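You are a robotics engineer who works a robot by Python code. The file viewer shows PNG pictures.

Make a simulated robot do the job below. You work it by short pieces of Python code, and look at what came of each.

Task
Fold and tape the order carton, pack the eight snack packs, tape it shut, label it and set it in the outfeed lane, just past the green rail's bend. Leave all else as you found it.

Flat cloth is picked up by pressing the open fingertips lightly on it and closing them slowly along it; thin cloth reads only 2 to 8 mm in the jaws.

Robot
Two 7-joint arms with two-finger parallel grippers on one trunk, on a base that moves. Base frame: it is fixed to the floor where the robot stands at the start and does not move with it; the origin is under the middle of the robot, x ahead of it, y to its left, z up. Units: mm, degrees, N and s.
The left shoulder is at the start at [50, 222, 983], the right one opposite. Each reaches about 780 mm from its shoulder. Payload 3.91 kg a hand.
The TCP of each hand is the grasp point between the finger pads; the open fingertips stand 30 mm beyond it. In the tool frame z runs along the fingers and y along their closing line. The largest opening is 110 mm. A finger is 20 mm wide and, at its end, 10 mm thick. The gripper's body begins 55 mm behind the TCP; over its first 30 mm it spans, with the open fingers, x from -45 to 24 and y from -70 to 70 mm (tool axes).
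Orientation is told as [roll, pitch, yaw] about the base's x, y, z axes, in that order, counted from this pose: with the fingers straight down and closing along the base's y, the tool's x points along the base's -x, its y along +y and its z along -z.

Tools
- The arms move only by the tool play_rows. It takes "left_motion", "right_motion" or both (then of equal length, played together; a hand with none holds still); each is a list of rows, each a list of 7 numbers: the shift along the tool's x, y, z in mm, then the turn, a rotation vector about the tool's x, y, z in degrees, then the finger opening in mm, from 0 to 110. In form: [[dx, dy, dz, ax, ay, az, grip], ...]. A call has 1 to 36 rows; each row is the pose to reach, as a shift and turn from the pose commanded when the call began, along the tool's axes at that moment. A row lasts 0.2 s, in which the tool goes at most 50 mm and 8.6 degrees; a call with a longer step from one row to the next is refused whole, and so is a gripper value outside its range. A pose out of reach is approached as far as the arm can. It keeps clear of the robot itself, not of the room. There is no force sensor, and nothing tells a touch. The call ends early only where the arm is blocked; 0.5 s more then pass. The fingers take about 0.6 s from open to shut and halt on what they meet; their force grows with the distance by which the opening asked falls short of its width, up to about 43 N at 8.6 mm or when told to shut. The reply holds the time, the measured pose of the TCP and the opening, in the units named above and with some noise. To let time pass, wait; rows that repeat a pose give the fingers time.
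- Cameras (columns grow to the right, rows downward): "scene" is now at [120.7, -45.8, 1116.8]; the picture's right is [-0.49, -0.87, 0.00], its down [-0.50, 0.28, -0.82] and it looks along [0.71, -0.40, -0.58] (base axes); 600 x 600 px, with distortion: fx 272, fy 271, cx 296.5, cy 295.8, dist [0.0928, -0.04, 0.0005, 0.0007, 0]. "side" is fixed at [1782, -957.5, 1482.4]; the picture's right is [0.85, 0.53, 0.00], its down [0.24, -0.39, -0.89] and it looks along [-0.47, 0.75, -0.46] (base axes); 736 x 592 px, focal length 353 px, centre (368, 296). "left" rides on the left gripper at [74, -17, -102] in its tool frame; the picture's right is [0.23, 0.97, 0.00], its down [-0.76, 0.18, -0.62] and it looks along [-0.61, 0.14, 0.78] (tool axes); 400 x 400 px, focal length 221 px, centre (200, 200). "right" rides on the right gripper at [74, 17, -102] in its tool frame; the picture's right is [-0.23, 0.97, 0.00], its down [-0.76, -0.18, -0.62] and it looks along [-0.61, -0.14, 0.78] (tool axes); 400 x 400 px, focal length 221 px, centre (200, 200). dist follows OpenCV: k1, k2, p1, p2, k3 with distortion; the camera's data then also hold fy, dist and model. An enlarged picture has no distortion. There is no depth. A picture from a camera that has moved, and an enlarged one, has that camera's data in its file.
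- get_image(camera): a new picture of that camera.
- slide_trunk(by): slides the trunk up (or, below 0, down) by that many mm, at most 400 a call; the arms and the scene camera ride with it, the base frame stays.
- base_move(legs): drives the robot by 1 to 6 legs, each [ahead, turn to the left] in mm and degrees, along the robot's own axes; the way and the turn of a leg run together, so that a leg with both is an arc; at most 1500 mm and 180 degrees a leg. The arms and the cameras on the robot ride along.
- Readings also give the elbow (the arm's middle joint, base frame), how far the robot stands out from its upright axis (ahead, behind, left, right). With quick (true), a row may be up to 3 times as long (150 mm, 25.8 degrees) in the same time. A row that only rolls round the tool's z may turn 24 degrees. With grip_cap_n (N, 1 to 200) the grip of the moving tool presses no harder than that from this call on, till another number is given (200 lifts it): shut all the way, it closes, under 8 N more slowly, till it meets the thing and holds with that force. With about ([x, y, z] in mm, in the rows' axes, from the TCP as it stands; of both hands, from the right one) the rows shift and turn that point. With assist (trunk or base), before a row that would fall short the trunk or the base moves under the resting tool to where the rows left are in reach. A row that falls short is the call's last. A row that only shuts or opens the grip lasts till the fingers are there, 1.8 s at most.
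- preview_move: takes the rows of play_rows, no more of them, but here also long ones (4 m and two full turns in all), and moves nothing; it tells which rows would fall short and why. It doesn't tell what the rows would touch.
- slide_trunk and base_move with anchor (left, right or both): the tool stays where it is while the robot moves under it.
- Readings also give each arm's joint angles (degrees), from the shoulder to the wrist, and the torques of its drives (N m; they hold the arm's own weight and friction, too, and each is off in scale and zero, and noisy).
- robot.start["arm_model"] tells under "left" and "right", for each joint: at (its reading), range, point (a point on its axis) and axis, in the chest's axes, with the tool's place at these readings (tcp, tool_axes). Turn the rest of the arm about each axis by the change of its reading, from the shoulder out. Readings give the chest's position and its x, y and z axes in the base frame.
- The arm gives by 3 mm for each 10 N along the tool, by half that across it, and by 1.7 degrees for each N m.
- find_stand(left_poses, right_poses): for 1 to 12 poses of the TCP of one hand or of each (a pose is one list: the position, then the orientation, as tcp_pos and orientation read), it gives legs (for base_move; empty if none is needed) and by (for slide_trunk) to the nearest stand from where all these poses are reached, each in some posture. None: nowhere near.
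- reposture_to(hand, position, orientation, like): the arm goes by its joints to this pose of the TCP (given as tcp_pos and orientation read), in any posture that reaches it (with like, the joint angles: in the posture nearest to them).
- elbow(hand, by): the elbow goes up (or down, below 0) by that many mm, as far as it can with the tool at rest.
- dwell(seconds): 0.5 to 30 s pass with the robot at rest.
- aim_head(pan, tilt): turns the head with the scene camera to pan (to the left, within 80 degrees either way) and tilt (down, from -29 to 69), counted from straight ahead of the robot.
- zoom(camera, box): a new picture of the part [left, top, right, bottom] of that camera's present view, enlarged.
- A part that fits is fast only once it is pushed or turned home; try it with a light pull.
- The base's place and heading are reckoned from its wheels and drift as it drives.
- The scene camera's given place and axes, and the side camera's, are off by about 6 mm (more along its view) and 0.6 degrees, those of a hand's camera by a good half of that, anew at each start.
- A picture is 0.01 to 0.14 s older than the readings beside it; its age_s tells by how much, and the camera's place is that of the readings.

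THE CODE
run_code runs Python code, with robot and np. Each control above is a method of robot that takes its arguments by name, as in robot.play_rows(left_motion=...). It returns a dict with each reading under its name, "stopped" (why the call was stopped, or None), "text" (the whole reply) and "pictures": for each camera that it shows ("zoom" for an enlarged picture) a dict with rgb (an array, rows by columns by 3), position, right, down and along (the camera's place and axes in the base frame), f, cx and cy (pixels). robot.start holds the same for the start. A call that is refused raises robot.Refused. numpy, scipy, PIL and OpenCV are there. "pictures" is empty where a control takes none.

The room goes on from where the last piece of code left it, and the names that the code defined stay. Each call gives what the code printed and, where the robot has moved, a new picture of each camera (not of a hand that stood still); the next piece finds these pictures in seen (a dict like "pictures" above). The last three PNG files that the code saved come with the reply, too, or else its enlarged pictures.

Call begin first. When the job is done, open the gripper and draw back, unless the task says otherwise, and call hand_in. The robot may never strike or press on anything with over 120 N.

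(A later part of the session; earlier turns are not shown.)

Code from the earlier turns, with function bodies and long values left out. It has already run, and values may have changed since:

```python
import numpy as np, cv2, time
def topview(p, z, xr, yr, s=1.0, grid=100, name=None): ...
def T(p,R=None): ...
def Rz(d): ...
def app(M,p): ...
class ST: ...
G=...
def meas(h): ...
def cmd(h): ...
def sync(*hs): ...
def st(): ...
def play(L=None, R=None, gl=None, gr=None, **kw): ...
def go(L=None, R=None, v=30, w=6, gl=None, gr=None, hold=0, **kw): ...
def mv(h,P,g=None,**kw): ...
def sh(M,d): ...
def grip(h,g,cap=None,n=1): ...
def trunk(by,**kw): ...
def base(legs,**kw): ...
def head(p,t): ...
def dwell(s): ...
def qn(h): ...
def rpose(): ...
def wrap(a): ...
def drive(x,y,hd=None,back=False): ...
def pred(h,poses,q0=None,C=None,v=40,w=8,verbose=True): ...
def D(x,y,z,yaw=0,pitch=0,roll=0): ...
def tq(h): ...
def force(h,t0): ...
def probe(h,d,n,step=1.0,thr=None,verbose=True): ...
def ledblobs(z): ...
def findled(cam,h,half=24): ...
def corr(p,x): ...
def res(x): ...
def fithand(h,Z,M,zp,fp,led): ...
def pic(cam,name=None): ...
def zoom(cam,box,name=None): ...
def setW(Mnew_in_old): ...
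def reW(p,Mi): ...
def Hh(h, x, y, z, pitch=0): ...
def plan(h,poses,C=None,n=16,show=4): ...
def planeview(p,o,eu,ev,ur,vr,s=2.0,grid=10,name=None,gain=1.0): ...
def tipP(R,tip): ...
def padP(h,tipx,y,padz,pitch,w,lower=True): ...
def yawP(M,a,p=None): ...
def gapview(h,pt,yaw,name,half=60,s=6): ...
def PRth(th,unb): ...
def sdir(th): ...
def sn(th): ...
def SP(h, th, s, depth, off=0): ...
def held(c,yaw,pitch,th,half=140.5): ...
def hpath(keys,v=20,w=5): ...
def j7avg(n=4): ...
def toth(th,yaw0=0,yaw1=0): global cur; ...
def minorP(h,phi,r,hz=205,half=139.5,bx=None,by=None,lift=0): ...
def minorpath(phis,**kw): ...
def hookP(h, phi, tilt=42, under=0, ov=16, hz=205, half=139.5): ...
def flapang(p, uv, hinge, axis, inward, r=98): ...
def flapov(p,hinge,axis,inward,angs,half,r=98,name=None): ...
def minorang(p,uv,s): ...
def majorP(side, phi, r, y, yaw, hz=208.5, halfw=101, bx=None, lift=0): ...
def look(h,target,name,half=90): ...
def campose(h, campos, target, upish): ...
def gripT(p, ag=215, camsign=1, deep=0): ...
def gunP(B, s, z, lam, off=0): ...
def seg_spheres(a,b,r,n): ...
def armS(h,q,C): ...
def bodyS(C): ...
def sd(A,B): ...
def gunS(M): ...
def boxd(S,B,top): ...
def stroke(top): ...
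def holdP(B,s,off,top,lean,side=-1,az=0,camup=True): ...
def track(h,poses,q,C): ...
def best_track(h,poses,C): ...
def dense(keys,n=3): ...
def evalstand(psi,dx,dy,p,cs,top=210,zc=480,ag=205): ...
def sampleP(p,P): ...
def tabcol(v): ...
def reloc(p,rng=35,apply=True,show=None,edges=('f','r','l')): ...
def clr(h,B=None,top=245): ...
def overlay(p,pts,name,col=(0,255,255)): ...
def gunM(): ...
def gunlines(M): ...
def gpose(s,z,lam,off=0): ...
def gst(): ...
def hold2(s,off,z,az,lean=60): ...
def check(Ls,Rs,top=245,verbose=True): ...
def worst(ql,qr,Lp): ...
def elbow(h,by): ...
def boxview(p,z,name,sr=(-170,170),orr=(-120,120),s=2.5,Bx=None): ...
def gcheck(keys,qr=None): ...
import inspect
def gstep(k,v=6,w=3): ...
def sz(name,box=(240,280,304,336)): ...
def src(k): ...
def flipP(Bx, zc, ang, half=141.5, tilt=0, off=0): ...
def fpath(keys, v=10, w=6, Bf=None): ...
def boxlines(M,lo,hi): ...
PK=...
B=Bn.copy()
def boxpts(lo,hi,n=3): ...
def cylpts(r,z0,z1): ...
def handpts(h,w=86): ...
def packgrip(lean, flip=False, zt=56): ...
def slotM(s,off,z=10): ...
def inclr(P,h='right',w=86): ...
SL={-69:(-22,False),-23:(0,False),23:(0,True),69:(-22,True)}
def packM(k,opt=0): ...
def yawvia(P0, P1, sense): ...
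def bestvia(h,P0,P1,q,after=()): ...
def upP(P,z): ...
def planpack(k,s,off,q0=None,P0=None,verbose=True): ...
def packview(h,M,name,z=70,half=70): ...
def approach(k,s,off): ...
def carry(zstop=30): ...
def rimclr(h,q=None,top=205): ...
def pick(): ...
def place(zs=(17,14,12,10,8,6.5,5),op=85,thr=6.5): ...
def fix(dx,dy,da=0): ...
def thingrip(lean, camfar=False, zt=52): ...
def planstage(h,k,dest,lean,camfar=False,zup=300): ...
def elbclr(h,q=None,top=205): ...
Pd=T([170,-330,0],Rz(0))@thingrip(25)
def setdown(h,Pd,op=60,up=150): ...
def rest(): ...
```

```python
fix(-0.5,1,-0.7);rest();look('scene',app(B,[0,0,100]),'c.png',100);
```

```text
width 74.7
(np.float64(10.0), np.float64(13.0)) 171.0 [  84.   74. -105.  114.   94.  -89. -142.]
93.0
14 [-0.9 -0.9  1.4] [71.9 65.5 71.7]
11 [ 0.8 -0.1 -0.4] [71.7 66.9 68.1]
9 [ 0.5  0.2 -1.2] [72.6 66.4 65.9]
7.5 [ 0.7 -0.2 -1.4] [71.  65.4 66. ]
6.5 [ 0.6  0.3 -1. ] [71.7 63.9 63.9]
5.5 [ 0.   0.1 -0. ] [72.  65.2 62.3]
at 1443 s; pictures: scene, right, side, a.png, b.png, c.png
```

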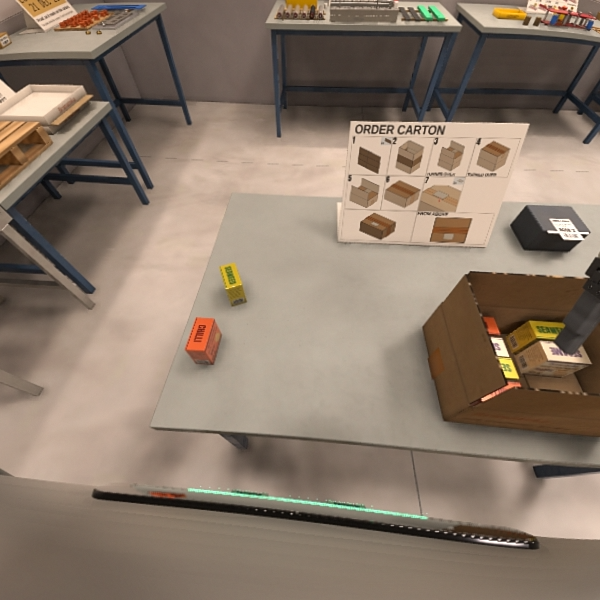

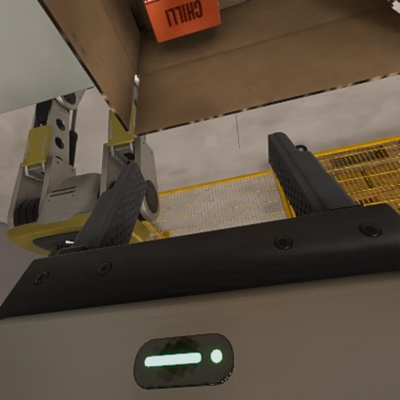

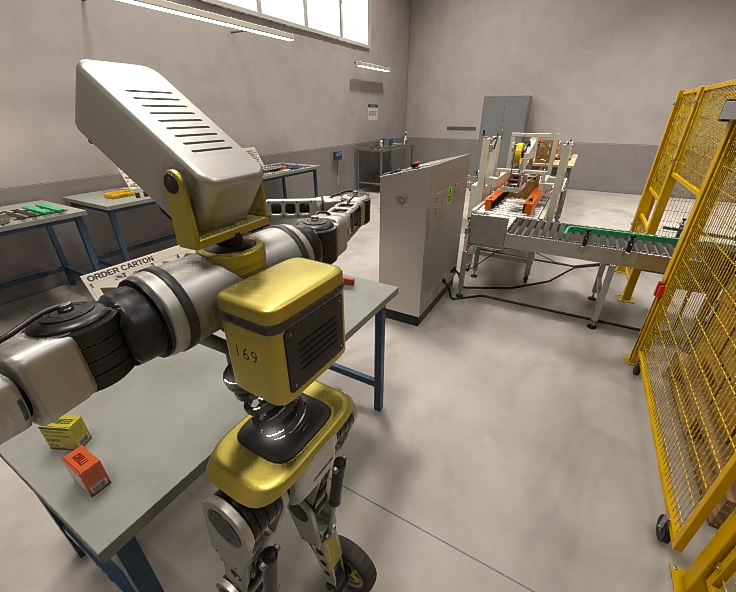

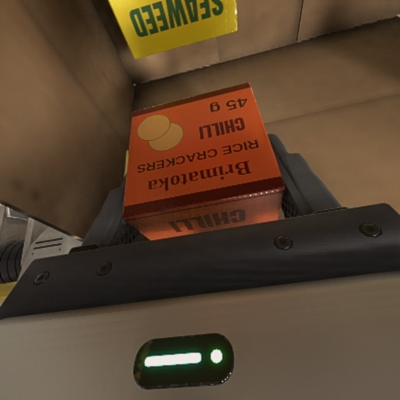

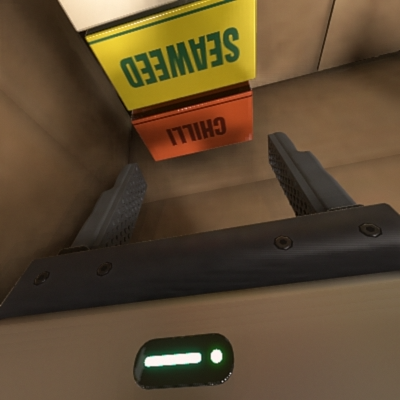

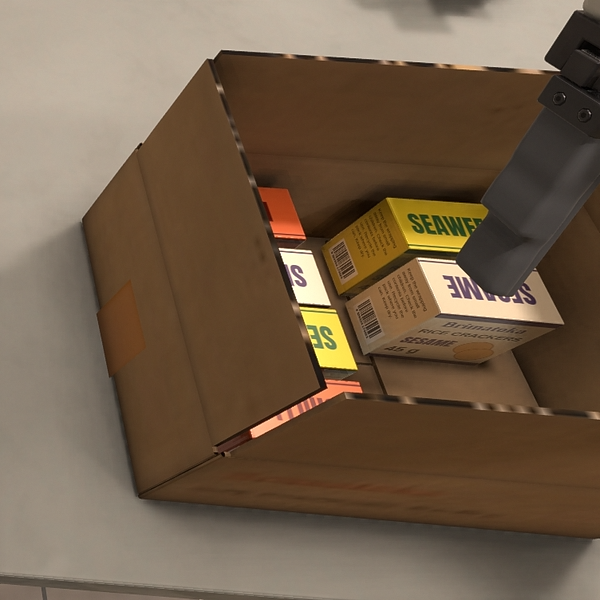

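```python
sync();mv('right',slotM(-40,23)@sh(packgrip(0,True),[0,0,270]));print(qn('right').round(0))
v1,Pk,Pd=planstage('left','C',(150,-410,0),8,False,280)
planstage('left','D',(150,-335,0),12,False,280)
mv('left',v1,g=70,v=30);mv('left',upP(Pk,125),v=25);packview('left',packM('C'),'a.png',z=71);st()
```

```text
[  93.   91.  -83.  109.   93.  -99. -163.]
left C 8 False via err 0 m 14 d -0 [(0, 15, np.float64(509.0), 422), (0, 28, np.float64(497.0), 421), (0, 21, np.float64(514.0), 422), (0, 17, np.float64(205.0), 84), (0, 15, np.float64(159.0), 80), (0, 16, np.float64(240.0), 106)] [ 76.  -6. -93.  90.  68. -89.  98.]
left D 12 False via err 0 m 19 d 25 [(0, 30, np.float64(465.0), 395), (0, 46, np.float64(453.0), 394), (0, 39, np.float64(470.0), 396), (0, 28, np.float64(265.0), 158), (0, 30, np.float64(232.0), 155), (0, 24, np.float64(293.0), 171)] [ 75.   9. -94. 107.  62. -91. 101.]
left pos [165.7 -69.4 124.1] z [ 0.14 -0.   -0.99] y [ 0.  1. -0.] w 69.7 err [-1.  -0.2 -0.9] aerr [-0.2  0.1 -0.1] q [ 64.  59. -94. 120.  57. -71.  68.]
right pos [ 132.5 -746.2  336. ] z [ 0.  0. -1.] y [-0.01 -1.   -0.  ] w 84.6 err [ 0.9 -0.9 -0. ] aerr [ 0.1 -0.1 -0.1] q [  93.   91.  -83.  109.   93.  -99. -162.]
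chest [-198.4 -289.2  473.8] hd -1.2 t 1448.9
at 1449 s; pictures: scene, right, left, side, a.png
```

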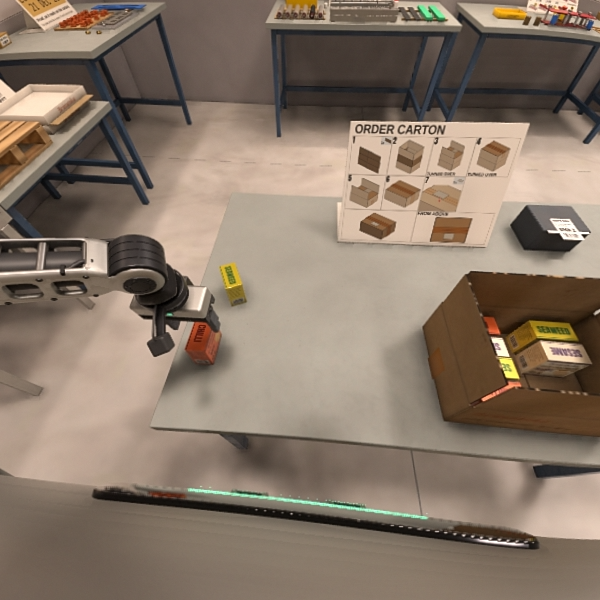

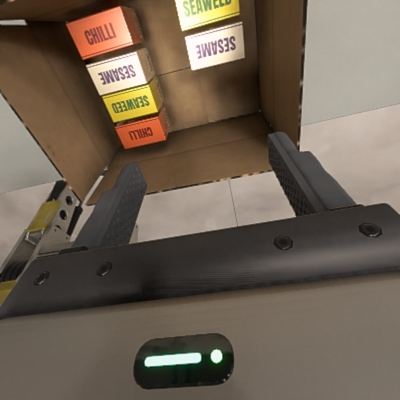

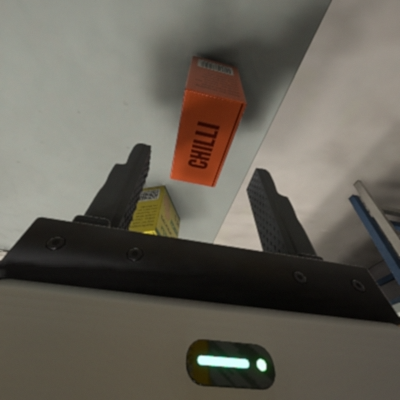

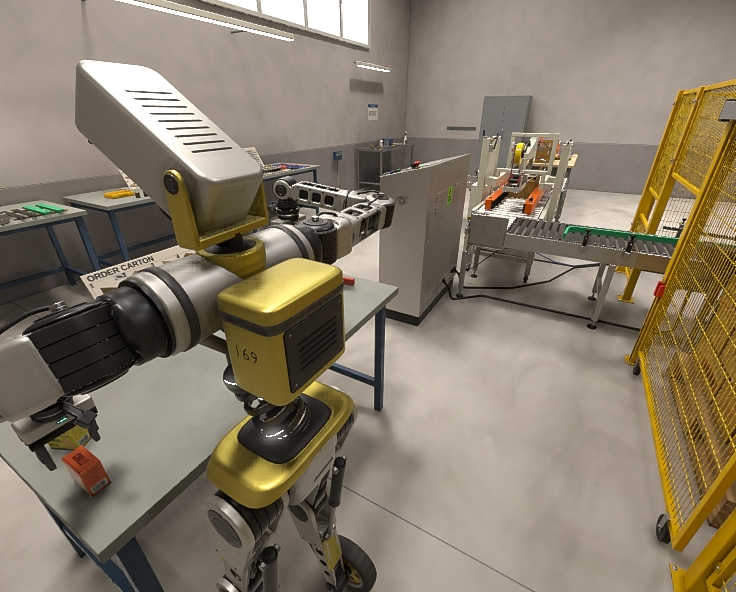

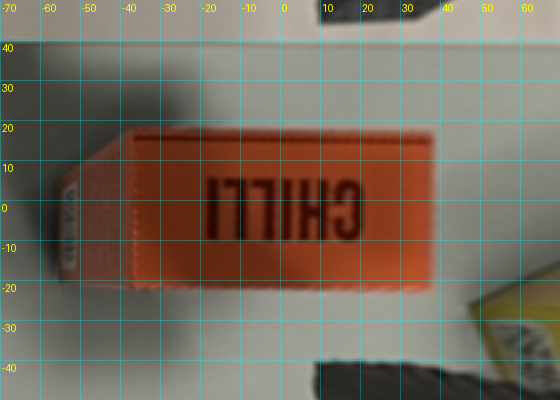

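```python
def stage_do(h,Pk,Pd):
    sync(h);mv(h,upP(Pk,85),v=15);sync(h);mv(h,Pk,v=10)
    grip(h,0,cap=15);dwell(0.6);w=G.r[h+'_width'];print(w);assert 36<w<42
    mv(h,upP(Pk,90),v=15);mv(h,[upP(Pk,160),upP(Pd,160)],v=30);setdown(h,Pd,op=58,up=170)
stage_do('left',sh(Pk,[0,-2,0]),Pd);PK['C']=(150,-410,0)
v1,Pk,Pd=planstage('left','D',(150,-335,0),12,False,170)
mv('left',v1,g=70,v=30);mv('left',upP(Pk,125),v=25);packview('left',packM('D'),'a.png',z=71);st()
```

```text
39.6
down -1 [ 0.5 -3.1 -6.4]
left D 12 False via err 0 m 23 d 25 [(0, 33, np.float64(465.0), 395), (0, 40, np.float64(453.0), 394), (0, 33, np.float64(470.0), 396), (0, 23, np.float64(265.0), 158), (0, 25, np.float64(232.0), 155), (0, 19, np.float64(293.0), 171)] [ 69.   9. -88. 108.  58. -96.  98.]
left pos [324.2 -99.4 128. ] z [ 0.19  0.09 -0.98] y [-0.42  0.91  0.01] w 69.8 err [-2.  -0.5  3. ] aerr [0.4 0.1 0.1] q [ 67.  36. -86.  83.  60. -76.  78.]
right pos [ 133.  -746.1  336.3] z [ 0.  0. -1.] y [-0.01 -1.   -0.  ] w 84.6 err [ 1.4 -0.8  0.3] aerr [ 0.1 -0.1 -0.1] q [  93.   91.  -83.  109.   93.  -99. -162.]
chest [-198.1 -288.8  476.4] hd -1.2 t 1470.4
at 1470 s; pictures: scene, left, side, a.png
```

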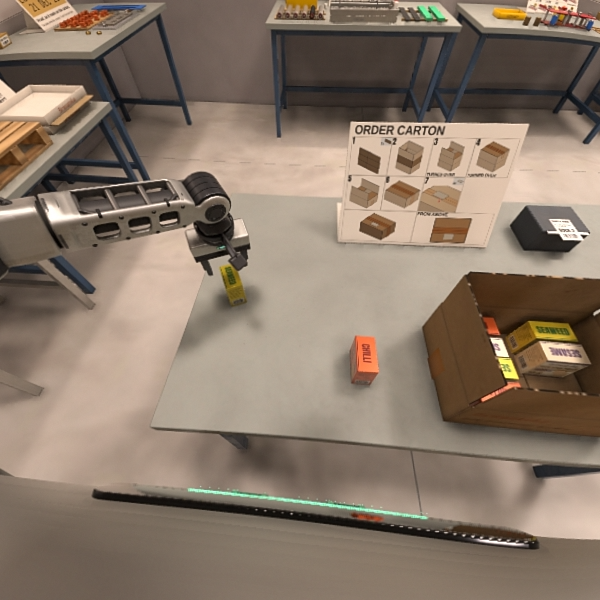

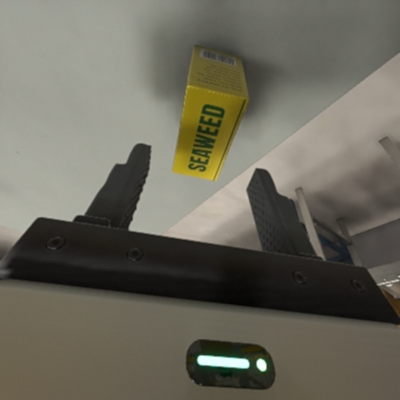

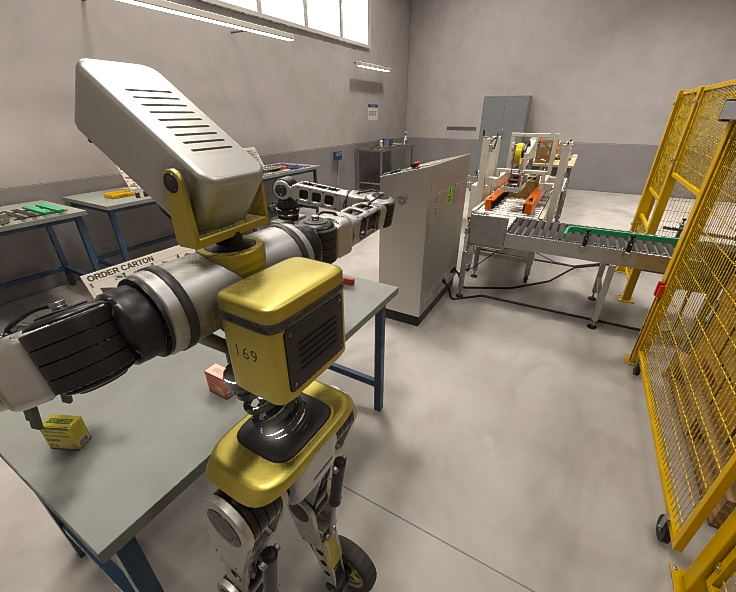

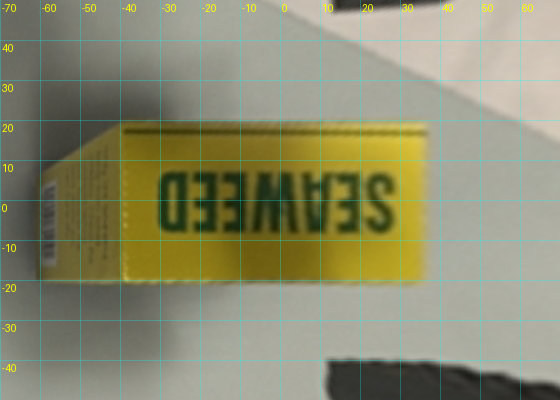

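```python
stage_do('left',sh(Pk,[-1,-0.5,0]),Pd);PK['D']=(150,-335,0)
sync();mv('left',D(150,-40,340,0))
v,q,w,m,d=bestvia('right',cmd('right'),D(150,-600,340,0),qn('right'));print(w,m,d);assert w<1.5;mv('right',v)
base([[-240,0]]);drive(-440,-705,0)
x,y,hd=rpose();base([[-235-x,0]]);head(10,55)
reloc(pic('scene'));reloc(pic('scene'));print(rpose());st();sync()
p=pic('scene');boxview(p,205,'a.png');topview(p,71,(60,240),(-470,-280),4,grid=20,name='b.png');
```

```text
39.8
down -2.5 [-1.  -1.  -6.3]
0.005320898449264721 15.771763069669362 -179.17209792182382
robot [-428.8 -707.2    0.9] [402.0, 293.0, 554.0, 568.0]
reloc [-4.98 -0.36 -0.53] inl 71 / 77 y-edge 4 rms 0.42
reloc [-0.02 -8.17  0.  ] inl 71 / 75 y-edge 4 rms 0.41
(np.float64(-247.28787542876375), np.float64(-703.2193489709568), np.float64(0.2457988215408625))
left pos [ 100.5 -443.9  339.9] z [-0. -0. -1.] y [-0.03  1.   -0.  ] w 57.9 err [0.1 0.1 0.2] aerr [0. 0. 0.] q [  78.   66.  -66.  126.   94. -103.   60.]
right pos [  115.5 -1003.8   342.2] z [ 0.  0. -1.] y [-0.03  1.    0.  ] w 84.6 err [ 0.1 -0.   0.3] aerr [0. 0. 0.] q [ 89.  74. -78. 122.  95. -99.  47.]
chest [-242.3 -703.7  483.2] hd 0.5 t 1512.1
at 1512 s; pictures: scene, right, left, side, a.png, b.png
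```

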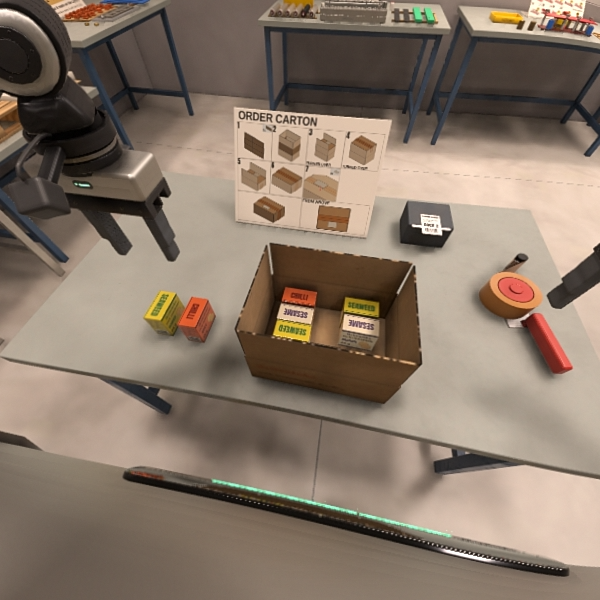

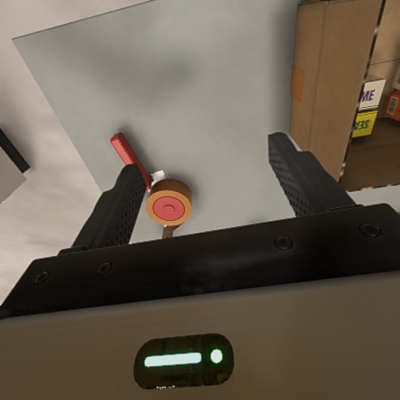

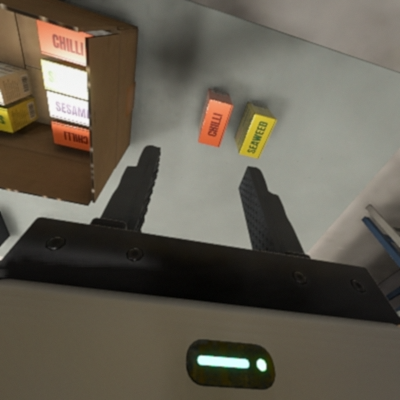

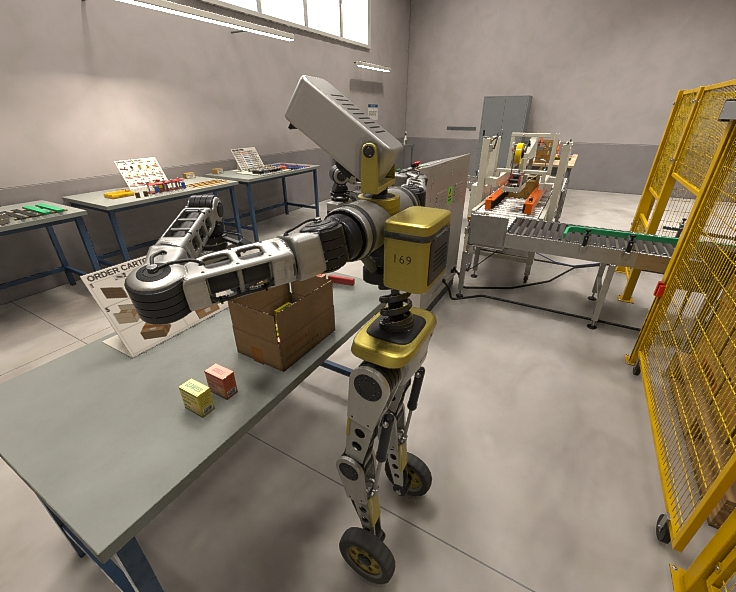

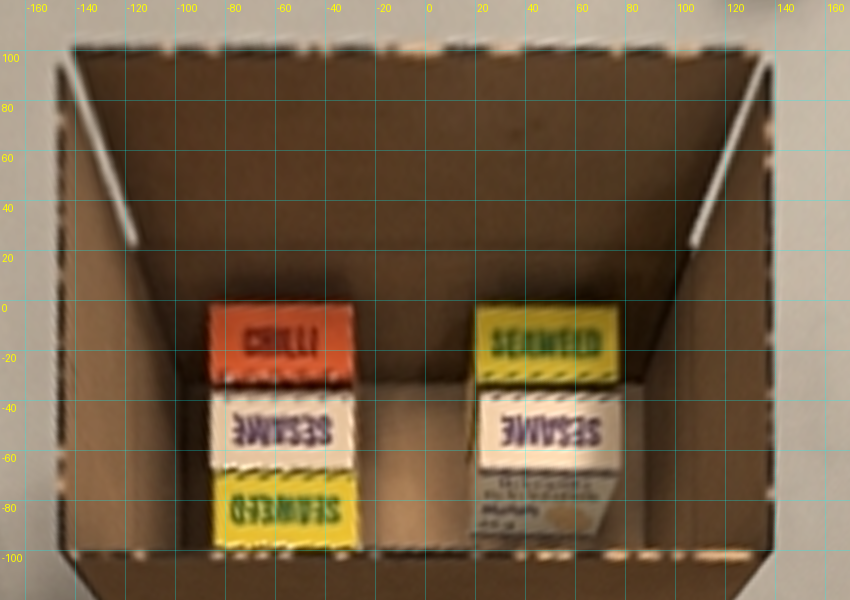

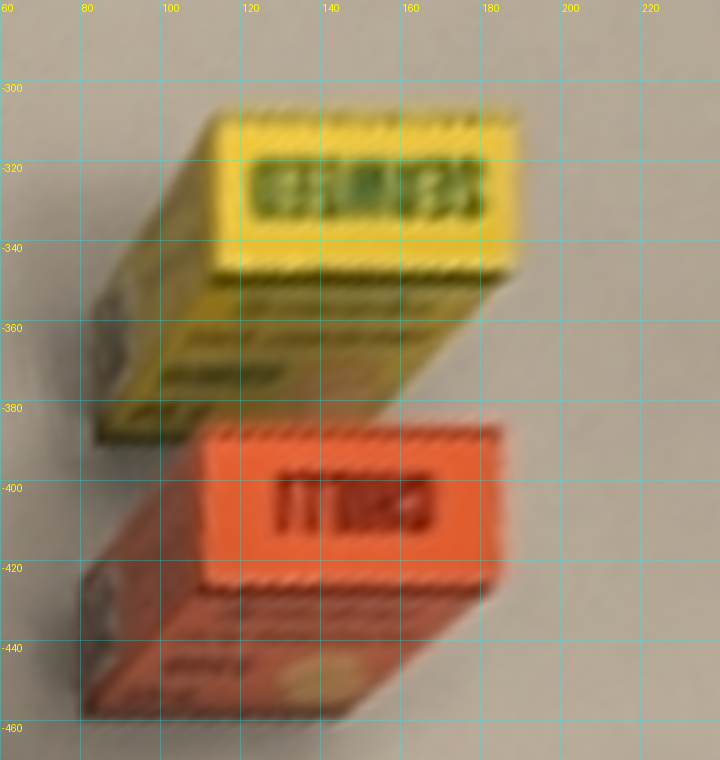

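```python
for f in (planpack,approach,pick,carry,place,rest):
    s_=inspect.getsource(f).replace("'right'","G.h").replace("G.r['right_width']","G.r[G.h+'_width']").replace("'right_width'","G.h+'_width'").replace("inclr(meas(G.h))","inclr(meas(G.h),G.h)")
    exec(s_)
G.h='left'
PK['C']=(148,-407,0);PK['D']=(151,-329,0)
mv('right',D(110,-1080,340,0))
P=D(110,-705,345,0);q,w,m=pred('left',[P]);assert w<1.5;mv('left',P,g=100)
p=pic('left');boxview(p,205,'b.png');boxview(p,79,'c.png')
approach('C',-71,23);st()
```

```text
left [  86.   14.  -76.  107.   90. -103.   92.] err 0.0 minmargin 12 elb [  98. -424.  468.]
C -71 23 opt 0 err 0 margin 10 turn 361 [  78.   -0.  -75.   91.   78. -105.  -94.]
left pos [ 147.6 -407.5  125.8] z [-0. -0. -1.] y [-1.    0.01  0.  ] w 100.0 err [-0.4 -0.5  0.8] aerr [-0.1  0.1 -0.4] q [ 66.  62. -92. 105.  72. -71. 136.]
right pos [  108.  -1081.2   339.5] z [ 0.  0. -1.] y [-0.  1.  0.] w 84.6 err [-2.  -1.2 -0.5] aerr [-0.  0.  0.] q [ 87.  84. -77. 117.  94. -99.  33.]
chest [-243.7 -703.8  480.5] hd 0.5 t 1522.4
at 1522 s; pictures: scene, right, left, side, b.png, c.png, a.png
```

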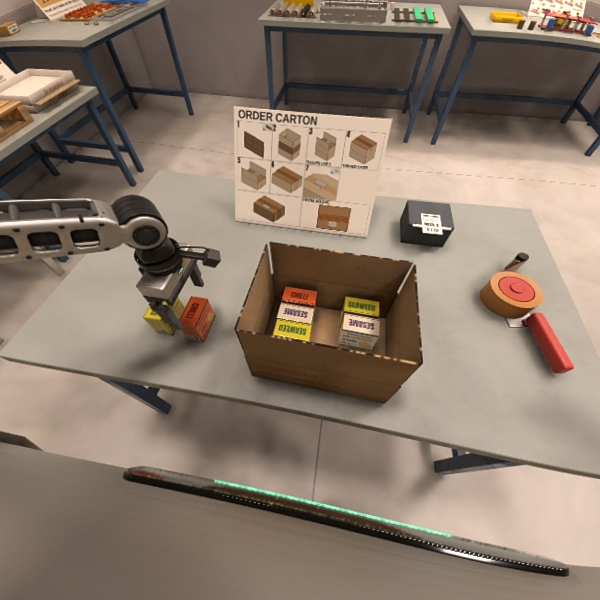

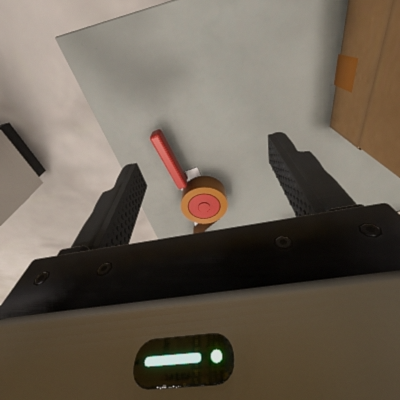

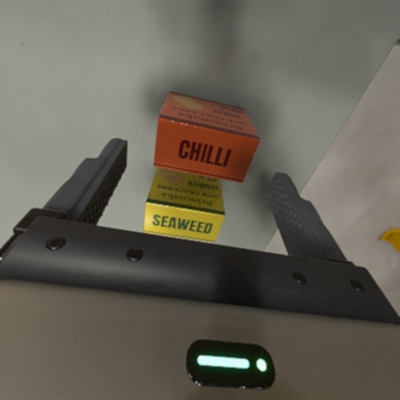

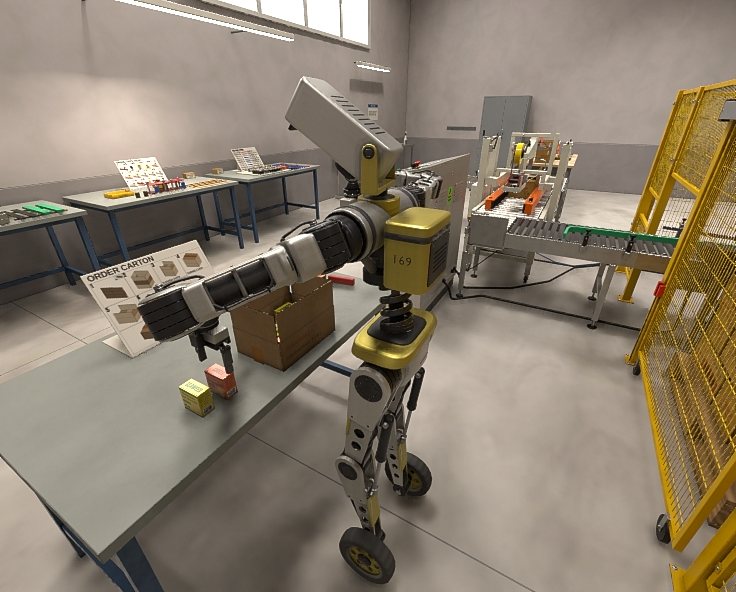

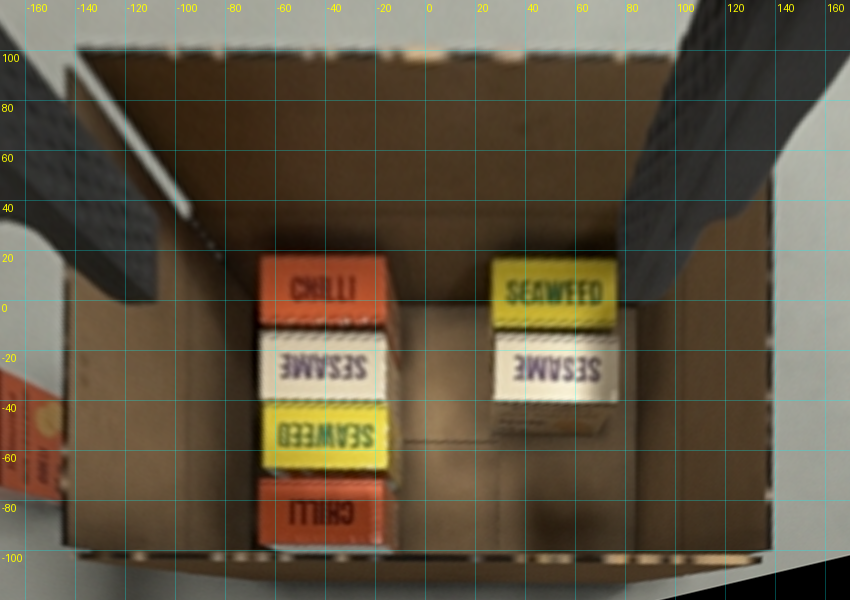

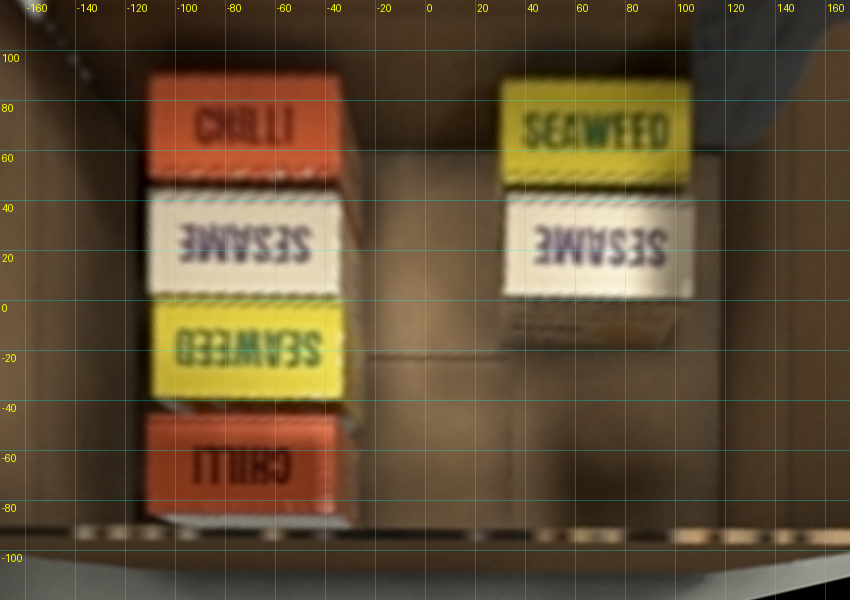

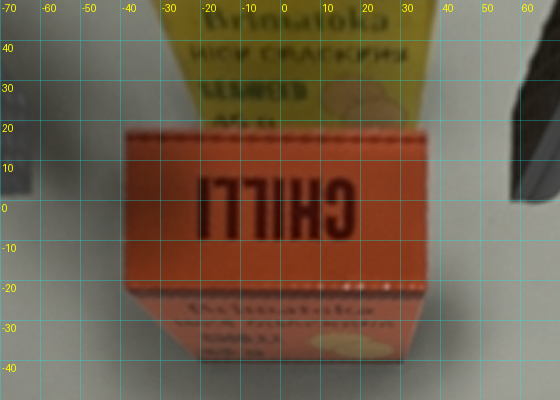

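```python
B=B@T([2.3,1.5,0],Rz(-0.3));Bn=B.copy()
k,s,off,o=G.job;o=list(o);o[7]=slotM(-71,23.5)@packgrip(*SL[23]);G.job=(k,s,off,o)
fix(-1,-2);rest();look('scene',app(B,[0,0,100]),'c.png',100);
```

```text
width 74.9
(np.float64(11.0), np.float64(67.0)) 185.0 [ 76.   2. -95.  88.  77. -84. -94.]
103.0
14 [ 1.1 -0.5 -0.1] [-70.2  23.7  70.3]
11 [-0.6  0.7  1.3] [-70.3  23.5  69.1]
9 [ 1.1 -0.3  0.7] [-70.5  23.   66.3]
7.5 [ 1.6 -1.5 -2.3] [-69.6  22.7  63.9]
6.5 [ 0.3 -0.7 -1.3] [-69.7  22.7  63.8]
5.5 [ 1.4 -1.4 -5.3] [-69.8  22.7  63.6]
at 1551 s; pictures: scene, left, side, a.png, b.png, c.png
```

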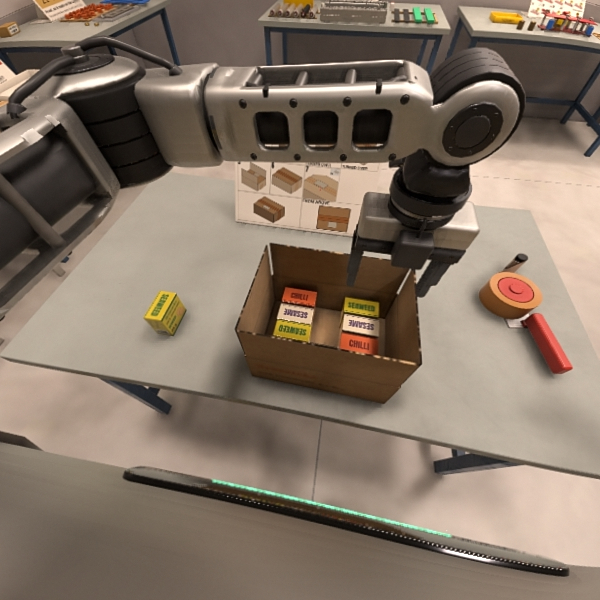

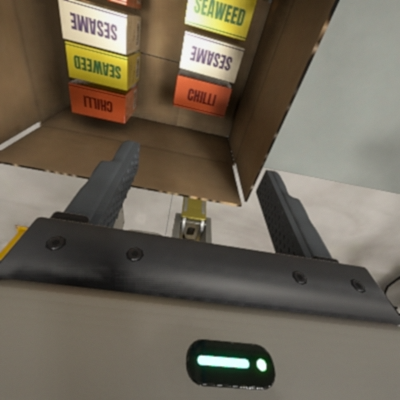

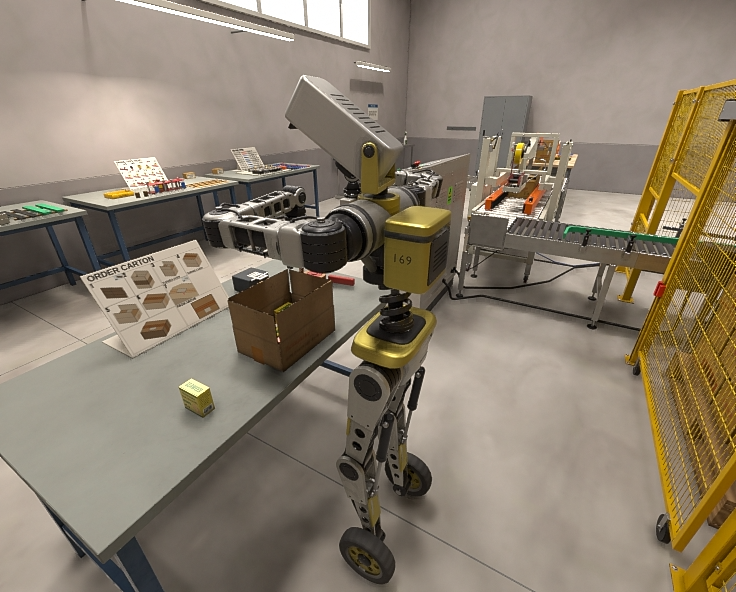

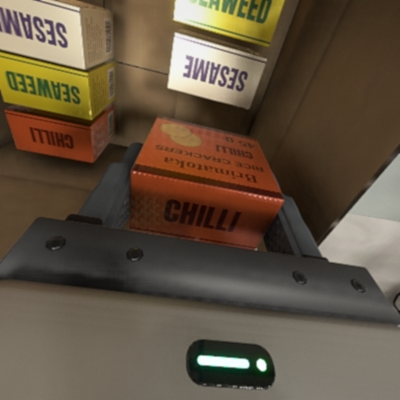

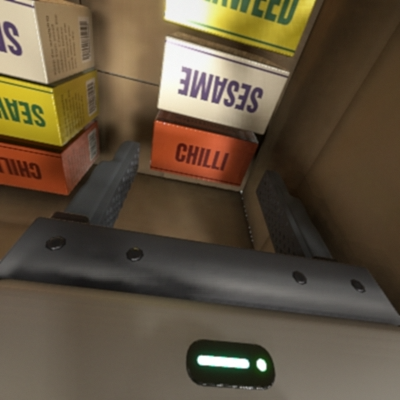

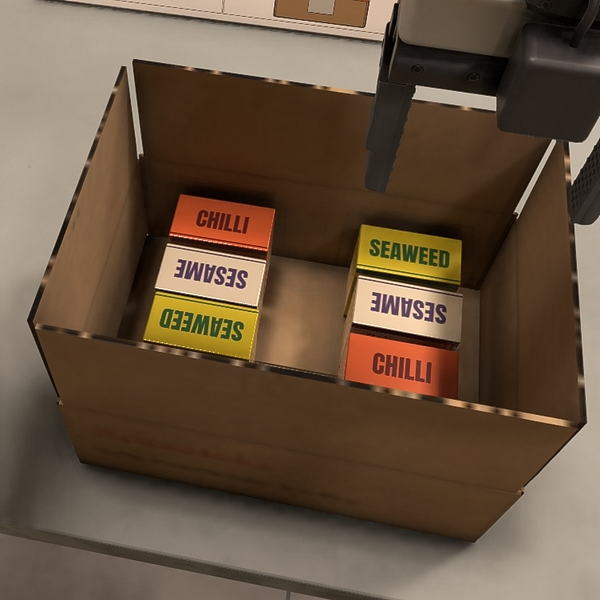

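```python
approach('D',-71,69);st()
```

```text
D -71 69 opt 1 err 0 margin 15 turn 182 [  83.    1.  -82.   85.  104. -100.  -95.]
left pos [ 149.7 -325.6  126. ] z [-0.   -0.38 -0.93] y [ 1. -0. -0.] w 99.6 err [-1.3  0.4  1. ] aerr [-0.2  0.1 -0.1] q [ 59.  73. -86.  88. 106. -60. -86.]
right pos [  108.2 -1081.1   339.3] z [ 0.  0. -1.] y [-0.  1.  0.] w 84.6 err [-1.8 -1.1 -0.7] aerr [-0.  0.  0.] q [ 87.  85. -78. 117.  94. -99.  33.]
chest [-243.1 -703.8  483.1] hd 0.5 t 1556.7
at 1557 s; pictures: scene, left, side, a.png
```

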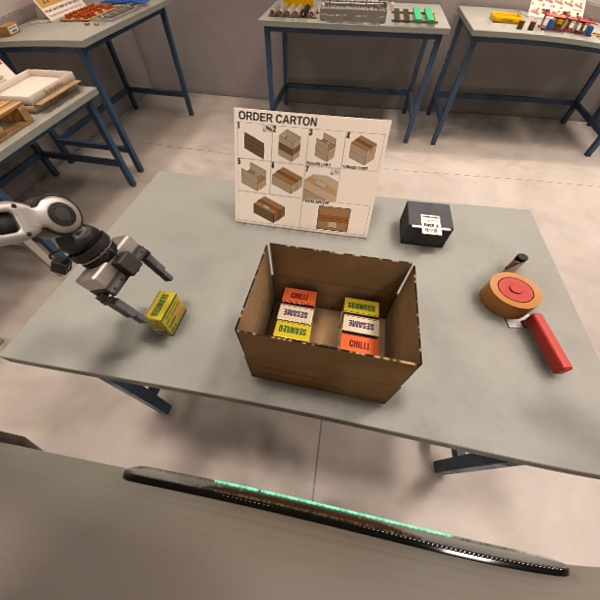

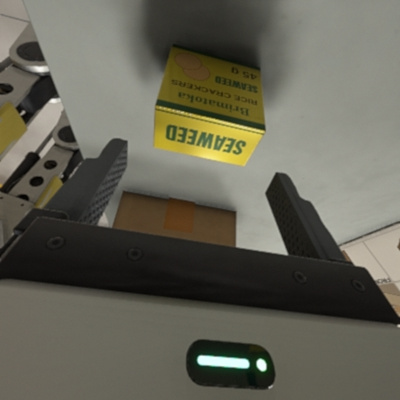

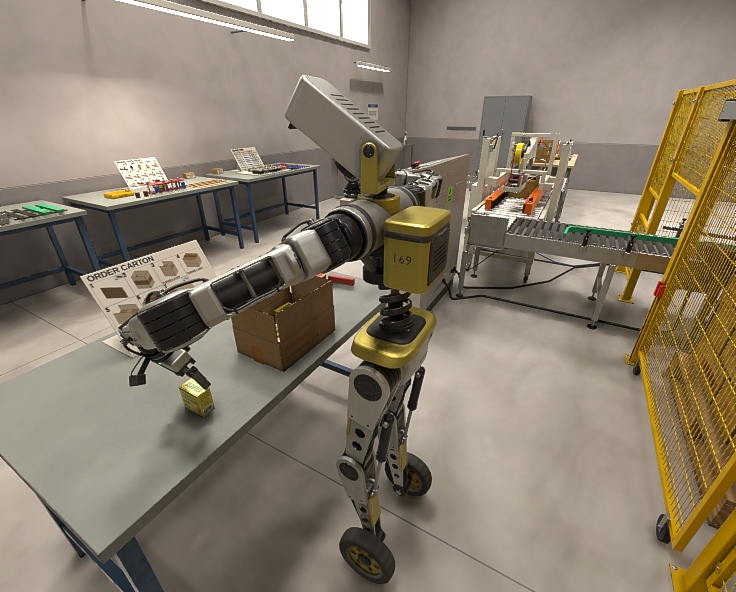

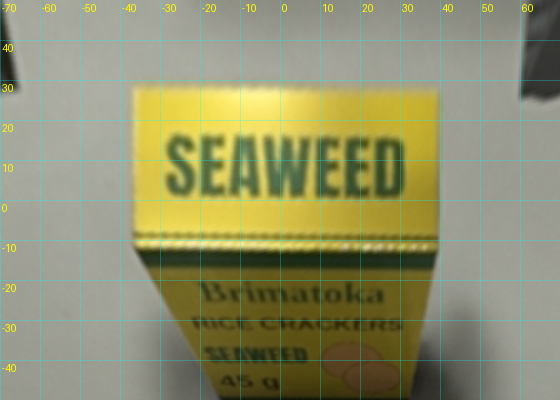

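```python
fix(1.3,5);rest()
sync();v,q,w,m,d=bestvia('left',cmd('left'),D(100,-705,345,0),qn('left'));assert w<1.5;mv('left',v)
p=pic('left');boxview(p,79,'c.png');
```

```text
width 74.7
(np.float64(9.0), np.float64(12.0)) 172.0 [  73.    1.  -92.   81.   95.  -90. -102.]
90.0
14 [-1.4  1.   2.7] [-71.8  63.7  68.3]
11 [-0.9 -0.2  2.2] [-71.3  64.5  66.5]
9 [-0.7 -0.   0.3] [-72.1  65.4  64.2]
7.5 [ 0.1 -1.  -0.3] [-70.1  65.   62.3]
6.5 [-0.3  1.8  0.5] [-70.2  65.   61.8]
5.5 [-0.1 -0.5 -2.7] [-71.3  65.1  62.2]
at 1587 s; pictures: scene, left, side, a.png, b.png, c.png
```

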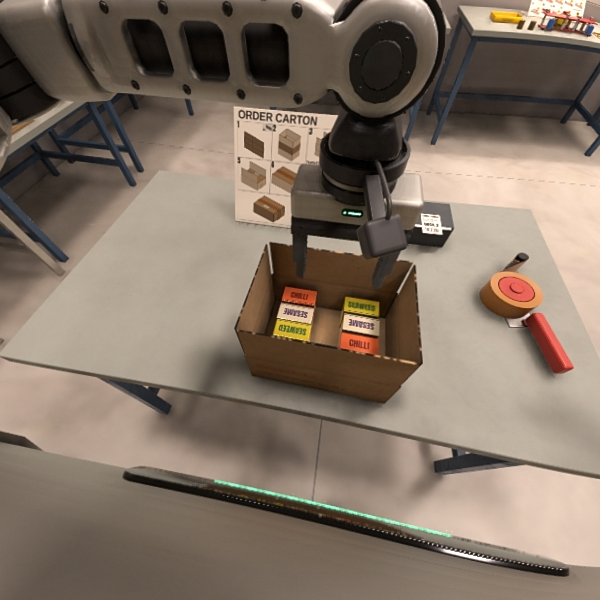

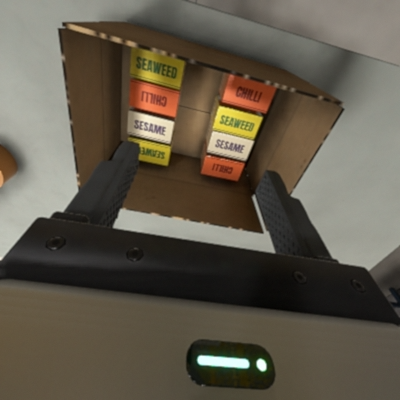

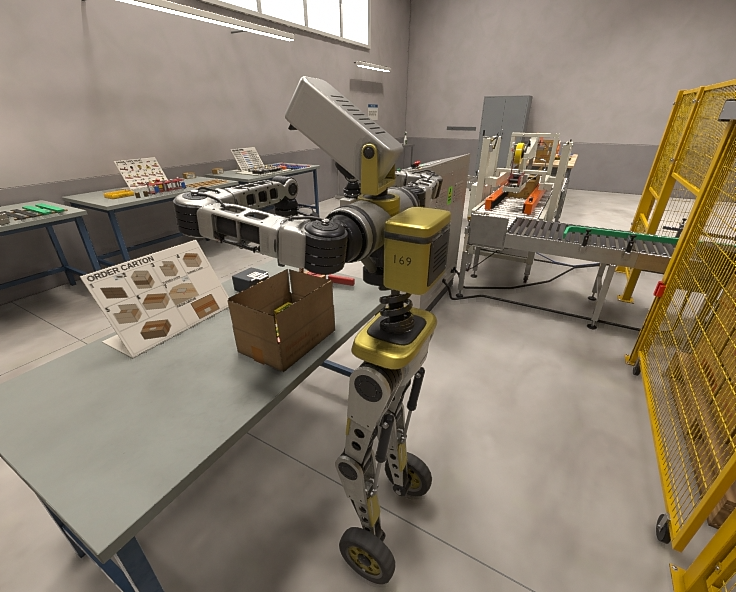

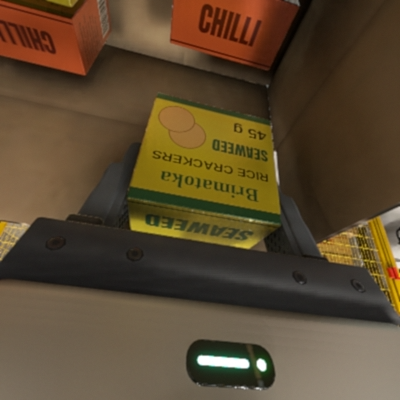

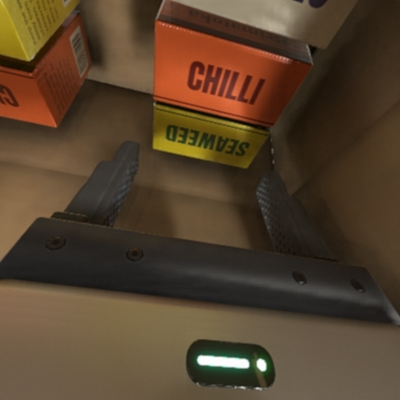

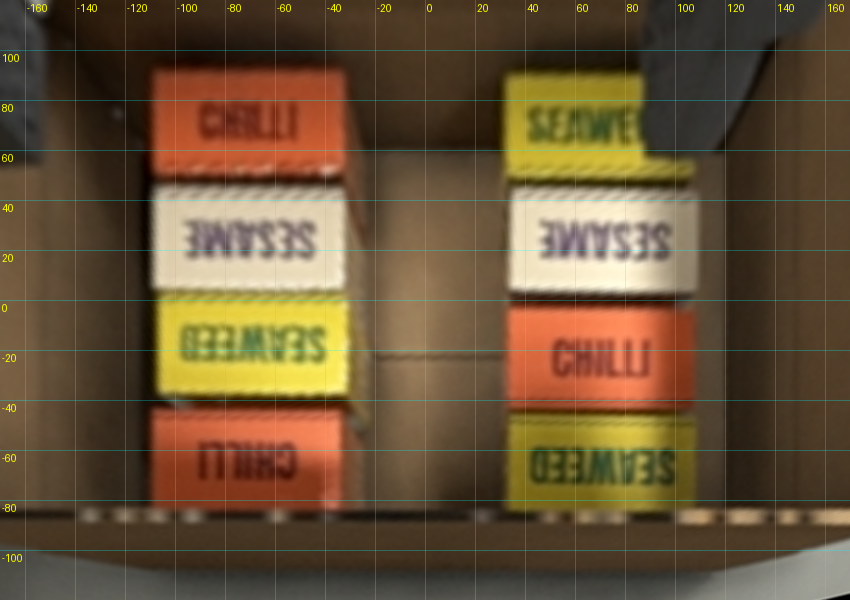

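```python
BX,BY=B[0,3],B[1,3]-1;print(BX,BY,np.degrees(np.arctan2(B[1,0],B[0,0])))
sync();grip('left',0,cap=200);grip('right',0,cap=200)
L,R=minorpath([0],hz=102)
pl=[D(150,-560,345,-45),sh(L[0],[0,18,60])];pr=[D(150,-950,345,45),sh(R[0],[0,-18,60])]
La,Ra=minorpath(range(5,101,5),hz=102)
for h,pp,a in(('left',pl,La),('right',pr,Ra)):
    q,w,m=pred(h,pp+a[::4]+a[-1:],verbose=False);print(h,w,m,q.round(0));assert w<1.5
go(L=pl,R=pr,v=25);sync()
go(L=[sh(L[0],[0,15,0])],R=[sh(R[0],[0,-15,0])],v=15);sync();go(L=L[0],R=R[0],v=8);st()
pic('scene','a.png')
tl=tq('left');tr=tq('right')
play(La[:9],Ra[:9]);print(force('left',tl),force('right',tr));pic('scene','b.png')
play(La[9:],Ra[9:]);print(force('left',tl),force('right',tr));st()
```

```text
153.60961687695516 -704.2257154060256 89.0
left 0.0037915062803309287 21.743659110347494 [ 67.  24. -95.  96.  68. -79. -15.]
right 0.004006003526391197 15.322375346111798 [ 52.  24. -76.  98.  56. -91. -21.]
left pos [ 153.  -553.1  216. ] z [-0. -0. -1.] y [ 1.  0. -0.] w 0.0 err [-0.6  0.1 -1. ] aerr [-0.   0.1  0. ] q [ 82.  42. -96. 111.  81. -82. -20.]
right pos [ 152.  -854.9  217. ] z [-0. -0. -1.] y [-1.  0.  0.] w 0.0 err [-1.6  0.3 -0. ] aerr [-0.1  0.1 -0.3] q [ 76.  44. -88. 113.  78. -87. -21.]
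chest [-243.1 -704.3  482. ] hd 0.5 t 1594.3
[-0.65 -0.46 -2.48] [ 0.08  1.88 -0.74]
[-1.64  0.7  -0.85] [-0.61  1.88 -1.3 ]
left pos [ 153.8 -642.4  122. ] z [ 0. -0. -1.] y [ 1. -0.  0.] w 0.0 err [0.2 0.5 0.5] aerr [-0.  -0.1 -0.1] q [  72.   24. -100.   96.   71.  -76.  -14.]
right pos [ 152.1 -765.4  122.5] z [-0.   -0.01 -1.  ] y [-1.  0.  0.] w 0.0 err [-1.5  0.1  1. ] aerr [-0.3  0.1 -0.2] q [ 68.  26. -95.  98.  68. -79. -14.]
chest [-243.1 -702.6  481.8] hd 0.5 t 1599.1
at 1599 s; pictures: scene, right, left, side, a.png, b.png
```

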